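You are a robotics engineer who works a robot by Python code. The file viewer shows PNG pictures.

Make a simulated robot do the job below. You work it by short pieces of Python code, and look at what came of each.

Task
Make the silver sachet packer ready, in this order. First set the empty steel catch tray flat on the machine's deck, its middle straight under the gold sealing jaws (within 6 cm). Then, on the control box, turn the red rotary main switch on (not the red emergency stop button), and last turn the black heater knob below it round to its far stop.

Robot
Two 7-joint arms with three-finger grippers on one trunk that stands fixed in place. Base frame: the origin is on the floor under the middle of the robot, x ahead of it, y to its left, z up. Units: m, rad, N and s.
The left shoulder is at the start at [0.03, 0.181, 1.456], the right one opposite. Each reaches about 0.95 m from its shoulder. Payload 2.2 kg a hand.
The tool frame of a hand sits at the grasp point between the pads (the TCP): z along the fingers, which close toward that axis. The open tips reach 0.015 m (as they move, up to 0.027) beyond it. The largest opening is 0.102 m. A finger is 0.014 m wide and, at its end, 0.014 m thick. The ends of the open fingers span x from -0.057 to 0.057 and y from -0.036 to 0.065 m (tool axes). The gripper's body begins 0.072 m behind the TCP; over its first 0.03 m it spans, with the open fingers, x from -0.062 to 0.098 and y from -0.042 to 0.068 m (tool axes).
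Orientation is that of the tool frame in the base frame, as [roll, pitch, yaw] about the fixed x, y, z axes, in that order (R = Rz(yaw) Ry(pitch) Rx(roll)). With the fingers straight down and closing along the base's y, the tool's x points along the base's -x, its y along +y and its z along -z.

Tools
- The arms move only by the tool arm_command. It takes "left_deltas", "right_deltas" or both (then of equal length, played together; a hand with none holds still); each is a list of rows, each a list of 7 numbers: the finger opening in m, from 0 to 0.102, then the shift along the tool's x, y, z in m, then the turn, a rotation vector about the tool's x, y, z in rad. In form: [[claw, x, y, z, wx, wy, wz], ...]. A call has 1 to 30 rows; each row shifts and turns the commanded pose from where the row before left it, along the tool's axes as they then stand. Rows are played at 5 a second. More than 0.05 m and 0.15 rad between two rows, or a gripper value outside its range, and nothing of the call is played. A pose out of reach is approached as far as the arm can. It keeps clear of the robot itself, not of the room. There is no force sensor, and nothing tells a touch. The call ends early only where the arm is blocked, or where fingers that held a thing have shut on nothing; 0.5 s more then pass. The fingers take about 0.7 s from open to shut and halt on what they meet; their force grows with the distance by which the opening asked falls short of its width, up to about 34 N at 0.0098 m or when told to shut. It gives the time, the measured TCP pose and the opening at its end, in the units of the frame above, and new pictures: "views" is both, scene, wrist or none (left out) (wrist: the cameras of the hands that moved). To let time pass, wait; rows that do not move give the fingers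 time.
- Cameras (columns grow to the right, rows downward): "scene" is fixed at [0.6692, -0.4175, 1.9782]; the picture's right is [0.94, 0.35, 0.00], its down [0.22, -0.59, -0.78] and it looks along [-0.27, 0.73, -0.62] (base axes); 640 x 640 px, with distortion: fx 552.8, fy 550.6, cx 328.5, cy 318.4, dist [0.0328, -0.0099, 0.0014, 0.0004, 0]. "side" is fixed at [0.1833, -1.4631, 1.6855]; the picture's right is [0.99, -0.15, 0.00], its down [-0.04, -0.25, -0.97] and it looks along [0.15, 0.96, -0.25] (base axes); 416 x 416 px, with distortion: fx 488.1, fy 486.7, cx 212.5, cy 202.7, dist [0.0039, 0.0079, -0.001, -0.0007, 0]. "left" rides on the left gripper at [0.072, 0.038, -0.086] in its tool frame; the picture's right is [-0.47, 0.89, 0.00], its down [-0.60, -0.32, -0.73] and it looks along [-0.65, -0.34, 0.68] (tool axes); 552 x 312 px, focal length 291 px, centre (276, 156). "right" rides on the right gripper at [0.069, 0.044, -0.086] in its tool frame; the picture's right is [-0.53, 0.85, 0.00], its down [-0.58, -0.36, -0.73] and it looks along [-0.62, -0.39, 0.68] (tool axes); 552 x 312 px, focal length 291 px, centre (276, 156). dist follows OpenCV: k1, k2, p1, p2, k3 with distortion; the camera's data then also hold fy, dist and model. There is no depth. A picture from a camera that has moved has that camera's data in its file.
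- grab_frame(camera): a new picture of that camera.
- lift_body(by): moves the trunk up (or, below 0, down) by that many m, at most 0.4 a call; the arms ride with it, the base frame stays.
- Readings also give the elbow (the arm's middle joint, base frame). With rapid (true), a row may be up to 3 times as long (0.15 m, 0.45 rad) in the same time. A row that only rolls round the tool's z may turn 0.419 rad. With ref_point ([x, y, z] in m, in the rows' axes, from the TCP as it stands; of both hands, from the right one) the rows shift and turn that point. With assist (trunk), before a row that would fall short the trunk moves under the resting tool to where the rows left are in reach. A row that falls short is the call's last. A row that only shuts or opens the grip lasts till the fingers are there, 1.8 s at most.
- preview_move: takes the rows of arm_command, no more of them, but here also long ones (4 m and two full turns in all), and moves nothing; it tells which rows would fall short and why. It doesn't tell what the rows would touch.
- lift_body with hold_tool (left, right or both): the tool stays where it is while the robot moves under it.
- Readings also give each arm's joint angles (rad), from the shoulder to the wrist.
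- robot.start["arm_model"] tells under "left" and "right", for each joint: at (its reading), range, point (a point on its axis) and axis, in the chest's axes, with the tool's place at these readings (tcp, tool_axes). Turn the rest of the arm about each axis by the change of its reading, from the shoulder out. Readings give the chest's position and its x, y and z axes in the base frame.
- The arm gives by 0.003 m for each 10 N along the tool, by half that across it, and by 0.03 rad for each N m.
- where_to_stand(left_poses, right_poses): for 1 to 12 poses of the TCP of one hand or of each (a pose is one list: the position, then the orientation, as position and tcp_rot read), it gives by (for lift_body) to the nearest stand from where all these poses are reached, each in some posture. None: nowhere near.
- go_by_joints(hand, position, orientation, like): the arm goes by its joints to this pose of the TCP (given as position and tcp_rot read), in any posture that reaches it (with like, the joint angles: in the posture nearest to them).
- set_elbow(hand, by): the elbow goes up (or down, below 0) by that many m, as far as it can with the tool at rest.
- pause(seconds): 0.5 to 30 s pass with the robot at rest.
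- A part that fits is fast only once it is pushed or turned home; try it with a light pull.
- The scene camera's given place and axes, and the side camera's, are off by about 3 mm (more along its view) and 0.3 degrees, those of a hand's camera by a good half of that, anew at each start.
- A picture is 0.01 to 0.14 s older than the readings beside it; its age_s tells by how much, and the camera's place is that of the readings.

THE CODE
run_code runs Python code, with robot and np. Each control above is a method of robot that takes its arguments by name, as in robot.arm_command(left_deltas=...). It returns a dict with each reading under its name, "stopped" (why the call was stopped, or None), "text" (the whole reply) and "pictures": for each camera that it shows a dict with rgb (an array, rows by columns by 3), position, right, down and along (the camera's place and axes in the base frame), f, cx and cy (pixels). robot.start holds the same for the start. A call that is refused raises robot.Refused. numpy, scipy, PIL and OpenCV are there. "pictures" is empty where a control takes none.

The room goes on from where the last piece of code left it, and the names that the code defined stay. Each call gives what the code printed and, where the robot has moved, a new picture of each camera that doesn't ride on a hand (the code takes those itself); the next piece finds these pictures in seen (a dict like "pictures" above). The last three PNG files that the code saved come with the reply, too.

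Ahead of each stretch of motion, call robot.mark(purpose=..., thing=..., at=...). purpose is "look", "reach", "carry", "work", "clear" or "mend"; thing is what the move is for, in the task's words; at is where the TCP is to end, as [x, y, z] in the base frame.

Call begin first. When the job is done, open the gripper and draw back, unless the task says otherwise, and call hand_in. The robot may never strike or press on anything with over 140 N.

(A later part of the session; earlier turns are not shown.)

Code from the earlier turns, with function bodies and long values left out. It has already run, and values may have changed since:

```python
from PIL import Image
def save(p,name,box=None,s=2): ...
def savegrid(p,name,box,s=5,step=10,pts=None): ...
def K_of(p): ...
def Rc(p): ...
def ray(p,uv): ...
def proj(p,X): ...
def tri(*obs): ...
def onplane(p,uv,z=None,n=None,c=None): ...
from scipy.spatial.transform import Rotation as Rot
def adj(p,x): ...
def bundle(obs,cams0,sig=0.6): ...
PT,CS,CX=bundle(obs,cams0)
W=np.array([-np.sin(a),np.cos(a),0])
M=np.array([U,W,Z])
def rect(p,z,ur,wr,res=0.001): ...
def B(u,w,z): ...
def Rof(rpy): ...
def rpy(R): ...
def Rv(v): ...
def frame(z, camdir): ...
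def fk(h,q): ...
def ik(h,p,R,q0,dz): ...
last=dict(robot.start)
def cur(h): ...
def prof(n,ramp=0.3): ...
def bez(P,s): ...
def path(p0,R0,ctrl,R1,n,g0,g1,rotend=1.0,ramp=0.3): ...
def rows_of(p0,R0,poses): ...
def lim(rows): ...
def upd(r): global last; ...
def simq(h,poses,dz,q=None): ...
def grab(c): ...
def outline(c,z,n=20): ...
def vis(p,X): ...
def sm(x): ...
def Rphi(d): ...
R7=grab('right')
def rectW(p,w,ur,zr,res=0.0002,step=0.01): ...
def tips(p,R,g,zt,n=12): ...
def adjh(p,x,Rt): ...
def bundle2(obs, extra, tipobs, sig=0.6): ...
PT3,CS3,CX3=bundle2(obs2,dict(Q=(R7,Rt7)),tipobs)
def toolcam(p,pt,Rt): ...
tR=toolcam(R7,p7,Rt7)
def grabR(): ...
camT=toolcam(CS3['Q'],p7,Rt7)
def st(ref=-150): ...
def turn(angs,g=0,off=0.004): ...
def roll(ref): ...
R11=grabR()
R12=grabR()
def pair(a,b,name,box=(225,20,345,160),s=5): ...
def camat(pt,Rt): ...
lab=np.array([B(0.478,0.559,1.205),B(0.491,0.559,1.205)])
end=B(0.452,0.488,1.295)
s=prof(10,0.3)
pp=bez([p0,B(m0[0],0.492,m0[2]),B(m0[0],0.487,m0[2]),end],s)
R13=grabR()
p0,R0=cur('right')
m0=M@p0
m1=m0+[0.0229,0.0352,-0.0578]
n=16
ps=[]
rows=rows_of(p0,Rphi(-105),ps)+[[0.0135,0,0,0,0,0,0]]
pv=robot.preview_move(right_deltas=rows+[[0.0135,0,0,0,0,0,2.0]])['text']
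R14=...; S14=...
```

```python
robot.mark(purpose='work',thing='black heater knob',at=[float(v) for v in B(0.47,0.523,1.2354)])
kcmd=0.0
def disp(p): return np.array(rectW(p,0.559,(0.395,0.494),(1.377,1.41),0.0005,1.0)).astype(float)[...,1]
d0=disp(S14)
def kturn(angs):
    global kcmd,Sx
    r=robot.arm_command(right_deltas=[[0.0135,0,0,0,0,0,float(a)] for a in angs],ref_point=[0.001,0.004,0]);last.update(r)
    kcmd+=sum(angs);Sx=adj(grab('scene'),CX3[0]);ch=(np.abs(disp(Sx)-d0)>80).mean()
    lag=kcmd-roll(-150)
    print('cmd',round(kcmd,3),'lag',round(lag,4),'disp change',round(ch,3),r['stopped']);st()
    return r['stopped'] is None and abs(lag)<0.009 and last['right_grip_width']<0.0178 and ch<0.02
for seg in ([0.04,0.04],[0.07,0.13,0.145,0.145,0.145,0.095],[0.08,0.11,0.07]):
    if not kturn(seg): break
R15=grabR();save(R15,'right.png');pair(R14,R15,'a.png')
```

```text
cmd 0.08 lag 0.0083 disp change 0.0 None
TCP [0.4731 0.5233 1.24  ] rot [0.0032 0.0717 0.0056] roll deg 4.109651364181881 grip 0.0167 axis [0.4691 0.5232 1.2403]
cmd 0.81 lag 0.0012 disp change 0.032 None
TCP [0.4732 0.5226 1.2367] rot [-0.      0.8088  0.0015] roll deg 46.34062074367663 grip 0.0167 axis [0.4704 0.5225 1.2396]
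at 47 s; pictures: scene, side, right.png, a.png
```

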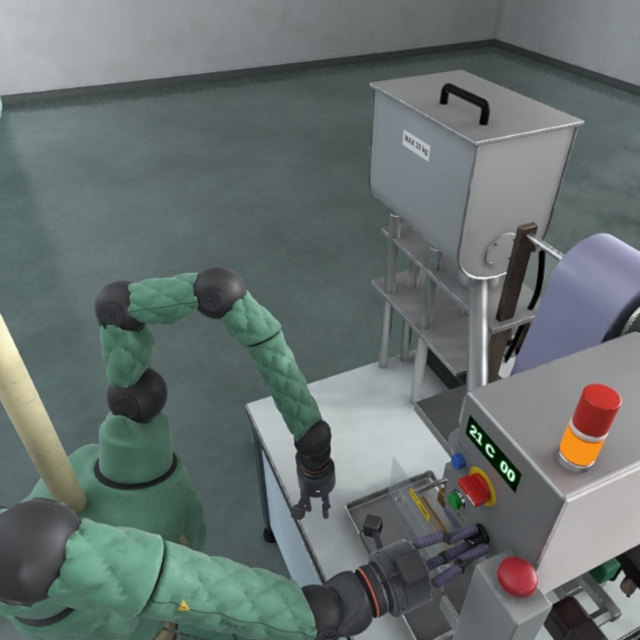

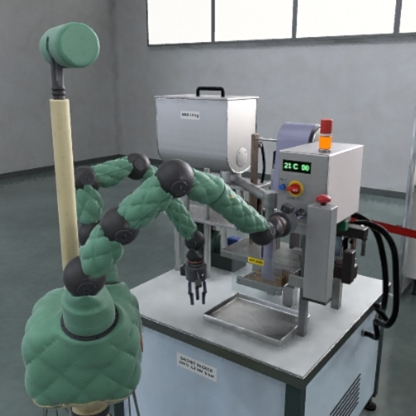

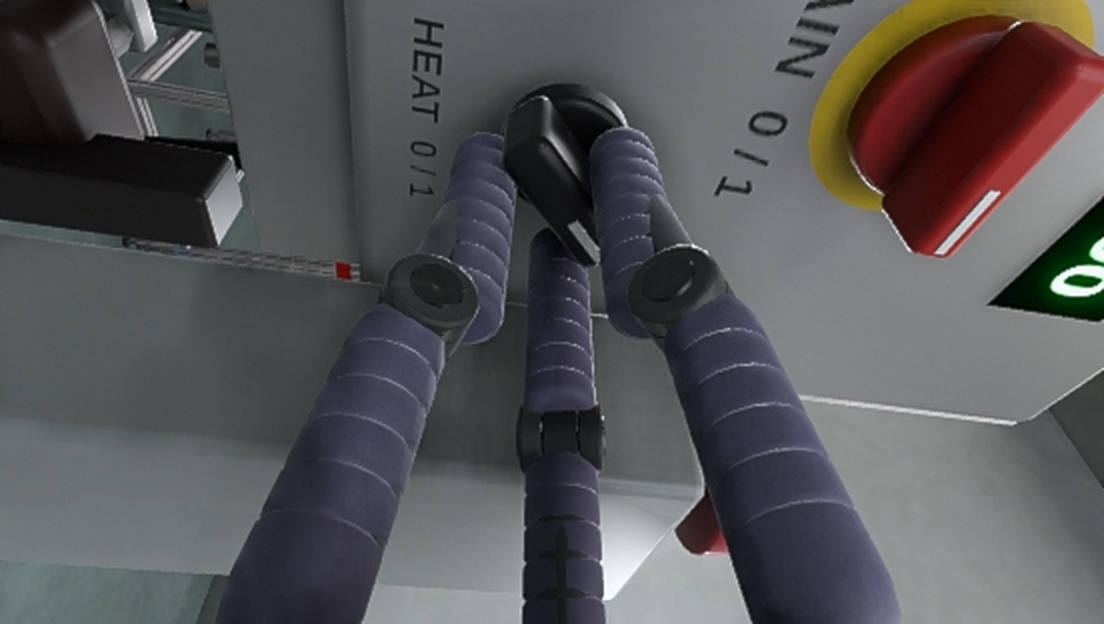

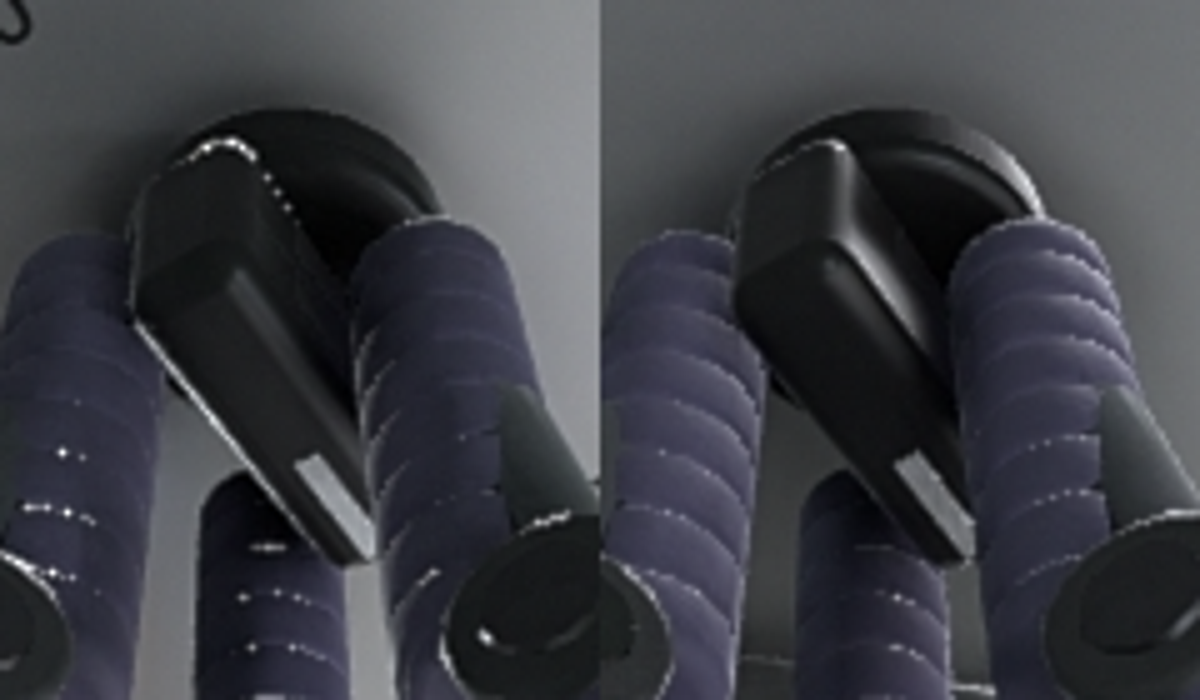

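```python
def kturn(angs):
    global kcmd,Sx
    r=robot.arm_command(right_deltas=[[0.0135,0,0,0,0,0,float(a)] for a in angs],ref_point=[0.001,0.004,0]);last.update(r)
    kcmd+=sum(angs);lag=kcmd-roll(-150)
    print('cmd',round(kcmd,3),'lag',round(lag,4),r['stopped']);st()
    return r['stopped'] is None and abs(lag)<0.011 and last['right_grip_width']<0.0176
for seg in ([0.06,0.06],[0.07,0.075]):
    if not kturn(seg): break
R16=grabR();save(R16,'right.png');pair(R15,R16,'a.png')
```

```text
cmd 0.93 lag -0.0008 None
TCP [0.4723 0.522  1.2351] rot [0.0005 0.9308 0.0006] roll deg 53.33069532405785 grip 0.0167 axis [0.47   0.522  1.2383]
cmd 1.075 lag 0.0202 None
TCP [0.4745 0.5215 1.2344] rot [0.0021 1.0548 0.0033] roll deg 60.43528760013771 grip 0.0167 axis [0.4726 0.5215 1.2379]
at 49 s; pictures: scene, side, right.png, a.png
```

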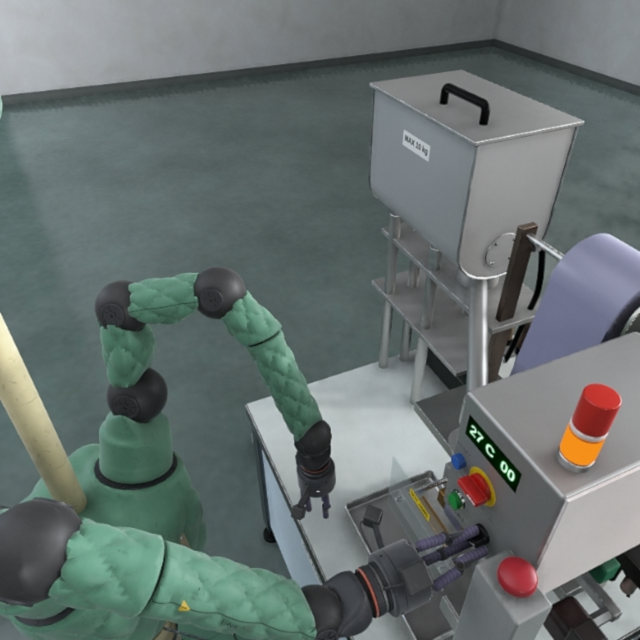

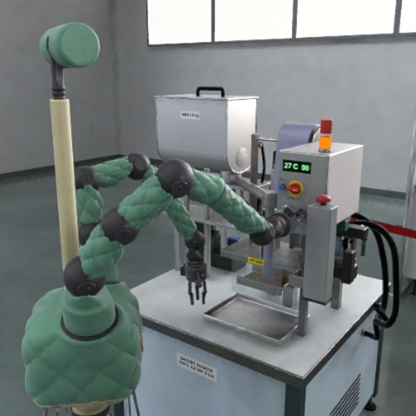

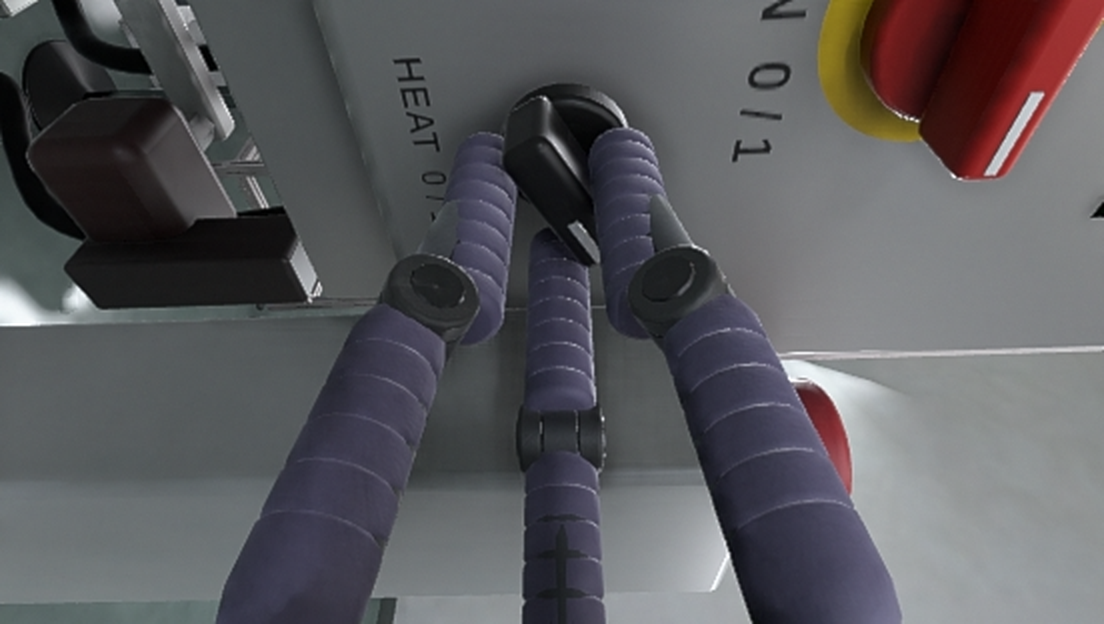

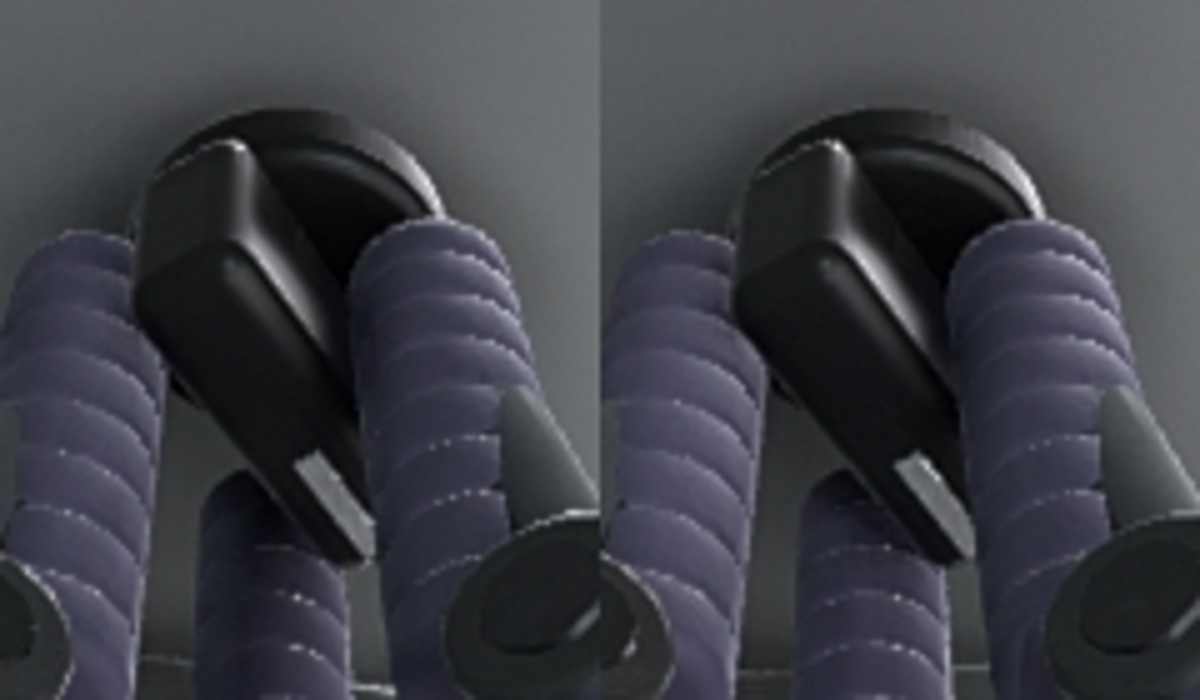

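```python
def rollcam(p,ref=-150):
    Rt=Rc(p).T@Rc(tR);return (M@Rot.from_matrix(Rt@Rphi(ref).T).as_rotvec())[1]
pp_=grab('right');print('roll from fresh camera data',rollcam(pp_),'cmd',kcmd)
# true turn between the 46 deg picture and now, from the main switch's place in the two pictures
for nm,pic,uv in [('46deg',R15,(483.5,111.3)),('now',R16,(507,66.5))]:
    a=M@onplane(pic,uv,n=W,c=0.532);b=M@onplane(pic,(283,73),n=W,c=0.556)
    print(nm,a,b,np.arctan2(a[0]-b[0],a[2]-b[2]))
rectW(R15,0.559,(0.41,0.58),(1.17,1.42),0.00025).save('a.png')
rectW(R16,0.559,(0.41,0.58),(1.17,1.42),0.00025).save('b.png')
savegrid(grab('scene'),'c.png',(400,480,540,620),7)
```

```text
roll from fresh camera data 1.05353253350021 cmd 1.075
46deg [0.4555 0.532  1.3191] [0.4684 0.556  1.2386] -0.15935805067891584
now [0.458  0.532  1.3186] [0.471  0.556  1.2375] -0.15902944176207875
at 49 s; pictures: a.png, b.png, c.png
```

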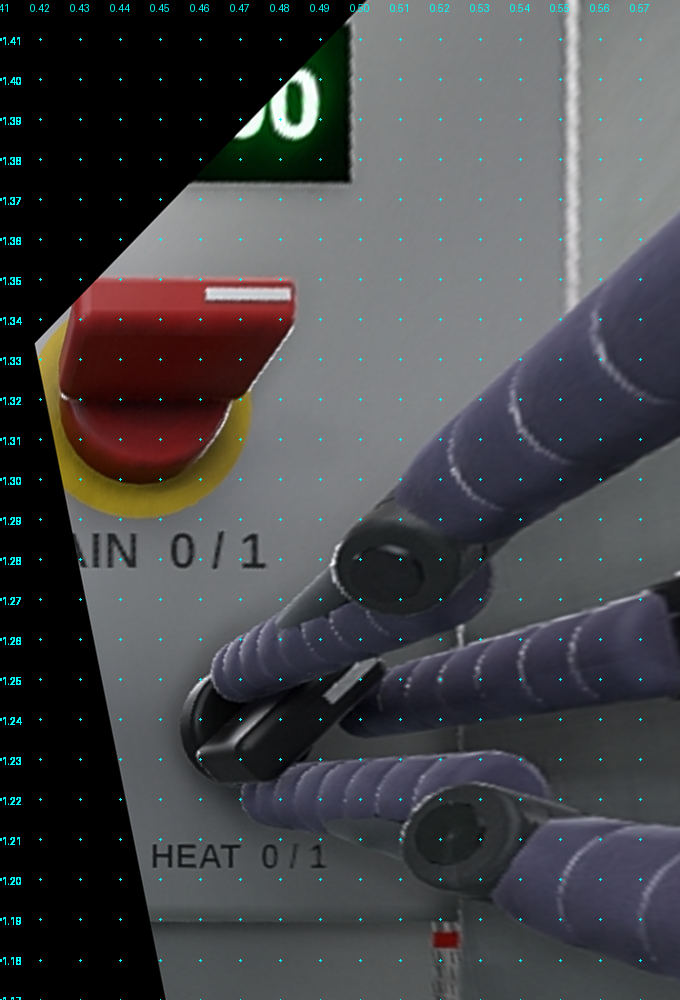

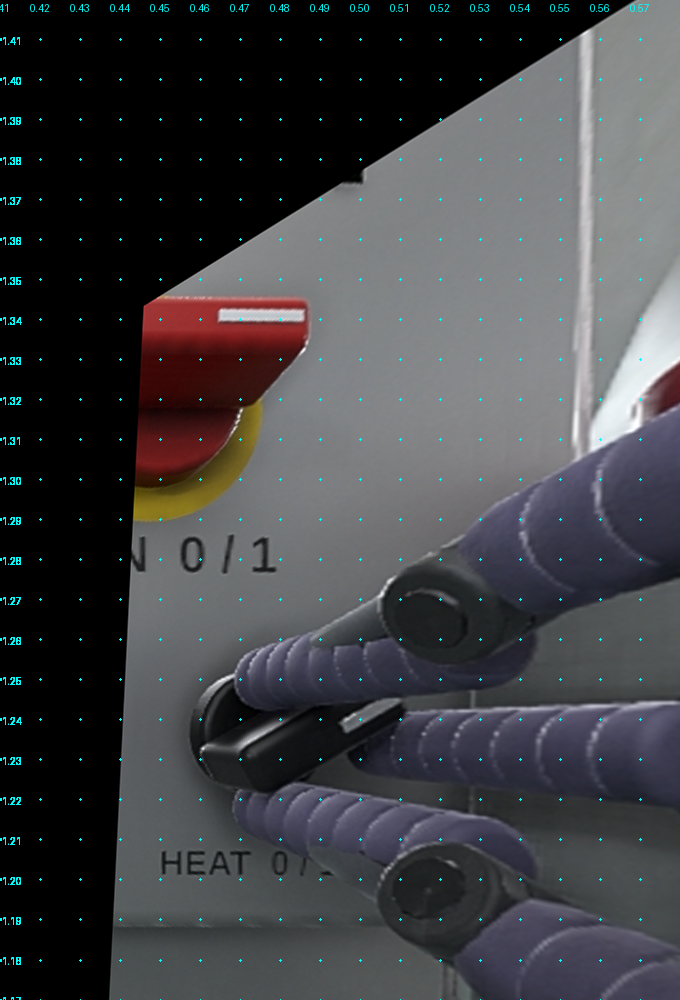

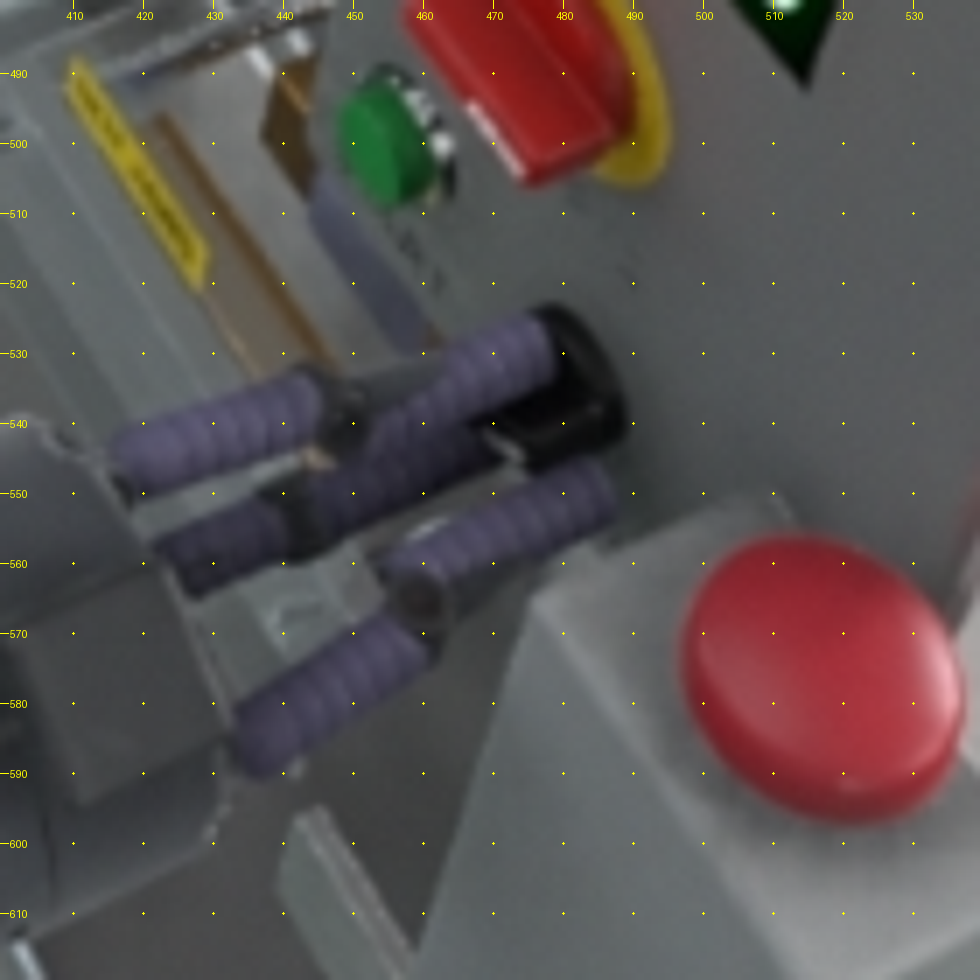

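```python
p0,R0=cur('right');m0=M@p0
end=B(m0[0]-0.02,0.40,m0[2])
ps=path(p0,R0,[B(m0[0],0.47,m0[2]),B(m0[0],0.45,m0[2]),end],R0,10,0.029,0.029,ramp=0.4)
ps=[(p,R,0.029+0.051*float(np.clip((0.465-(M@p)[1])/0.06,0,1))) for p,R,g in ps]
rows=[[0.029,0,0,0,0,0,0]]+rows_of(p0,R0,ps);print(lim(rows))
robot.mark(purpose='clear',thing='black heater knob',at=[float(v) for v in end])
r=upd(robot.arm_command(right_deltas=rows));st()
R17=grabR();S17=adj(grab('scene'),CX['S']);D17=adj(grab('side'),CX['D'])
rectW(R17,0.532,(0.40,0.60),(1.19,1.42),0.00025).save('a.png')
savegrid(S17,'b.png',(330,400,560,640),4.5)
savegrid(D17,'c.png',(190,140,350,360),5)
```

```text
(np.float64(0.01743132498355624), np.float64(0.0))
time_s: 51.9
left_position: [0.3966, 0.2549, 0.8614]
left_tcp_rot: [-3.094, -0.004, -1.135]
left_grip_width: 0.0335
left_joint angles: [0.241, -0.15, 1.22, 1.532, -0.742, 0.522, 2.403]
left_elbow: [0.1802, 0.2989, 1.3722]
right_position: [0.6041, -0.0371, 1.2364]
right_tcp_rot: [1.57, 0.492, 2.356]
right_grip_width: 0.0782
right_joint angles: [-0.031, 0.304, 0.119, 2.059, -0.983, -0.881, 1.375]
right_elbow: [0.1959, -0.2918, 1.4701]
right joints allow a turn about the tool's z of: [1.571, -4.363]
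trunk travel left (down, up): [-0.239, 0.301]
chest position: [0.0029, -0.0012, 1.1537]
chest axes: [[1.0, 0.0, -0.0026], [0.0, 1.0, -0.0002], [0.0026, 0.0002, 1.0]]
TCP [0.4534 0.4009 1.2364] rot [0.0005 1.0788 0.0005] roll deg 61.81046975184035 grip 0.0782 axis [0.4515 0.4009 1.2399]
at 52 s; pictures: scene, side, a.png, b.png, c.png
```

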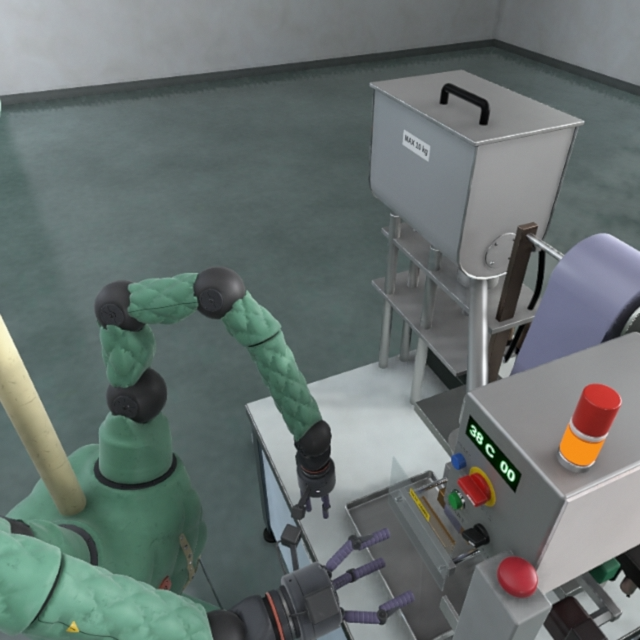

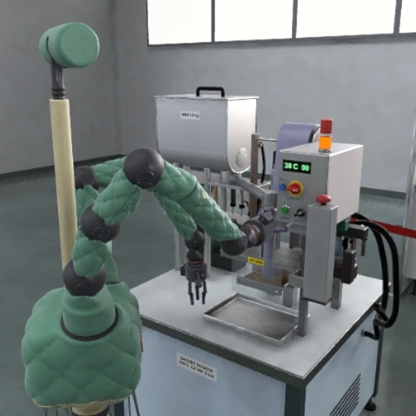

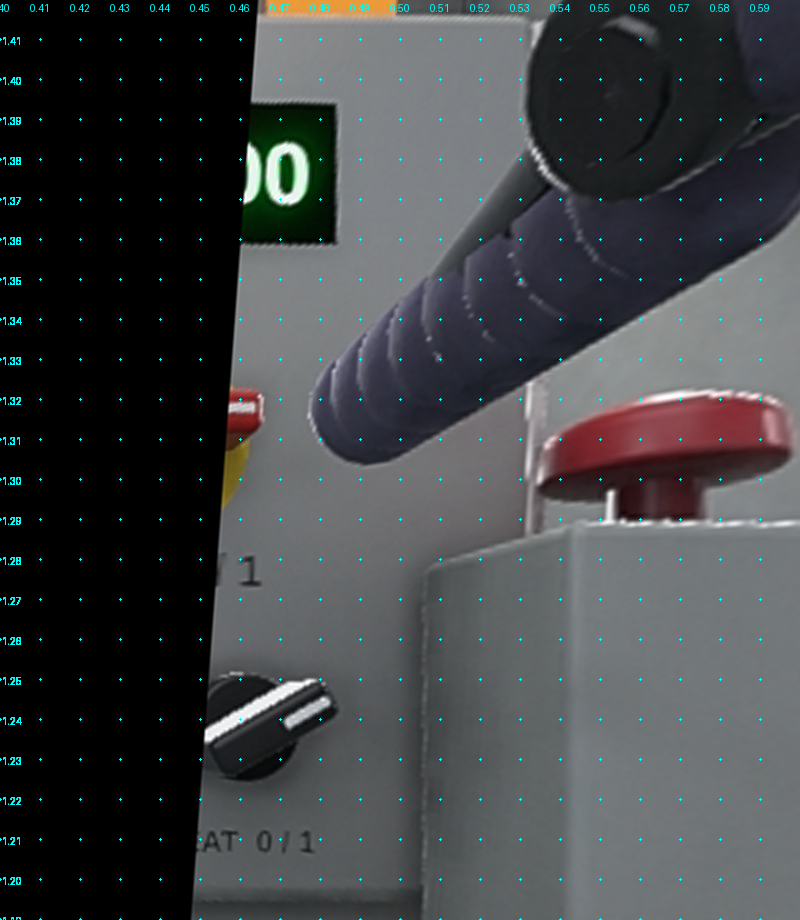

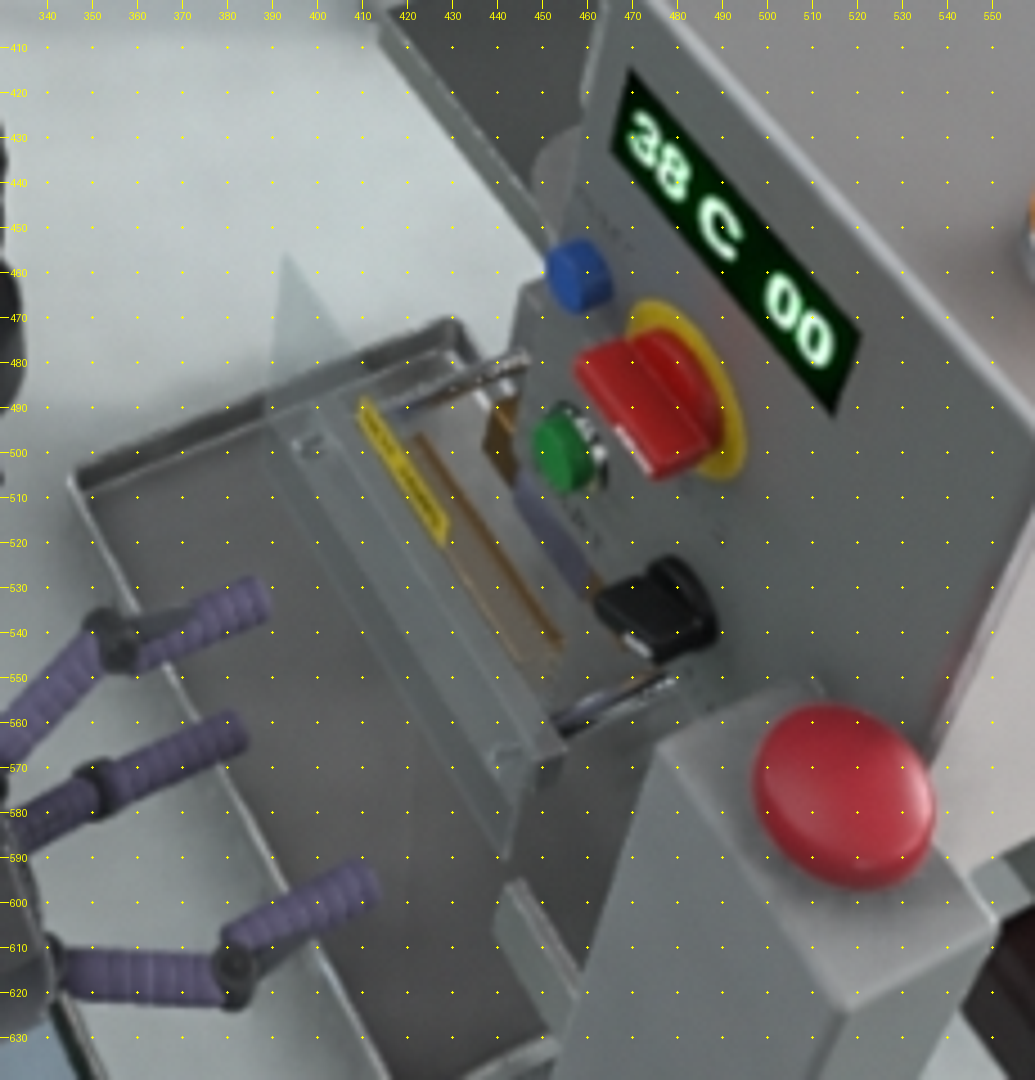

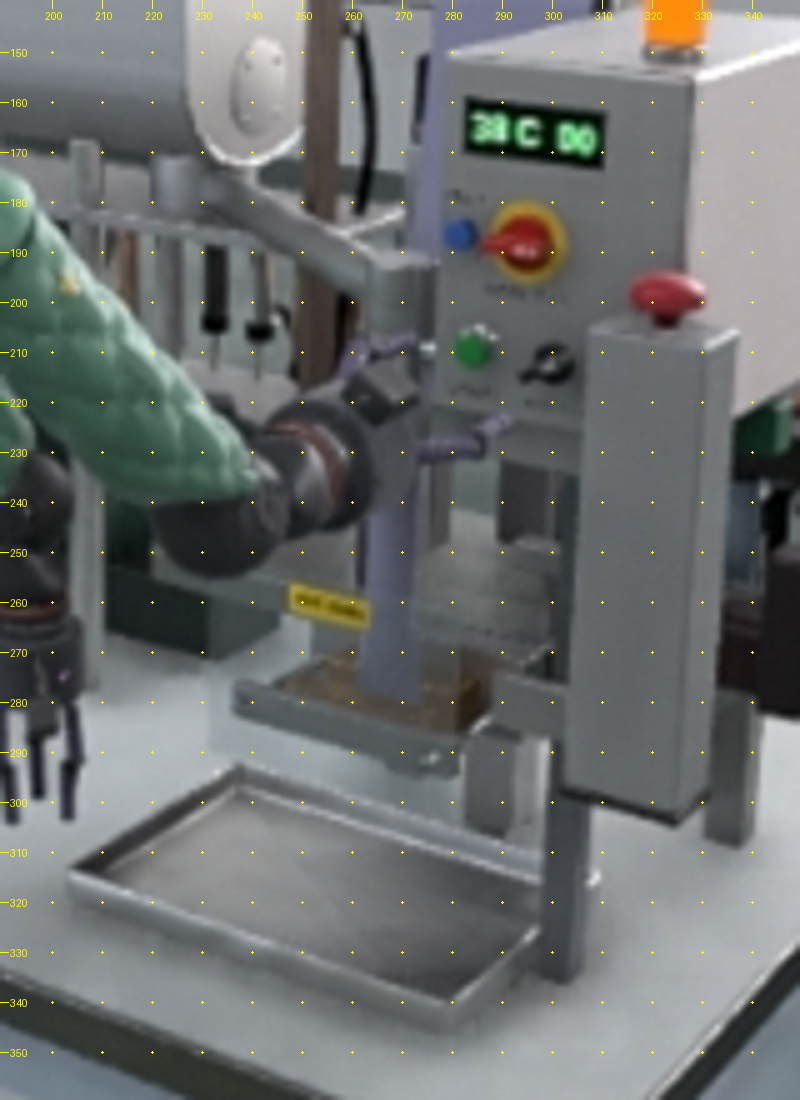

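Request:
hand_in()

```text
Handed in.
```

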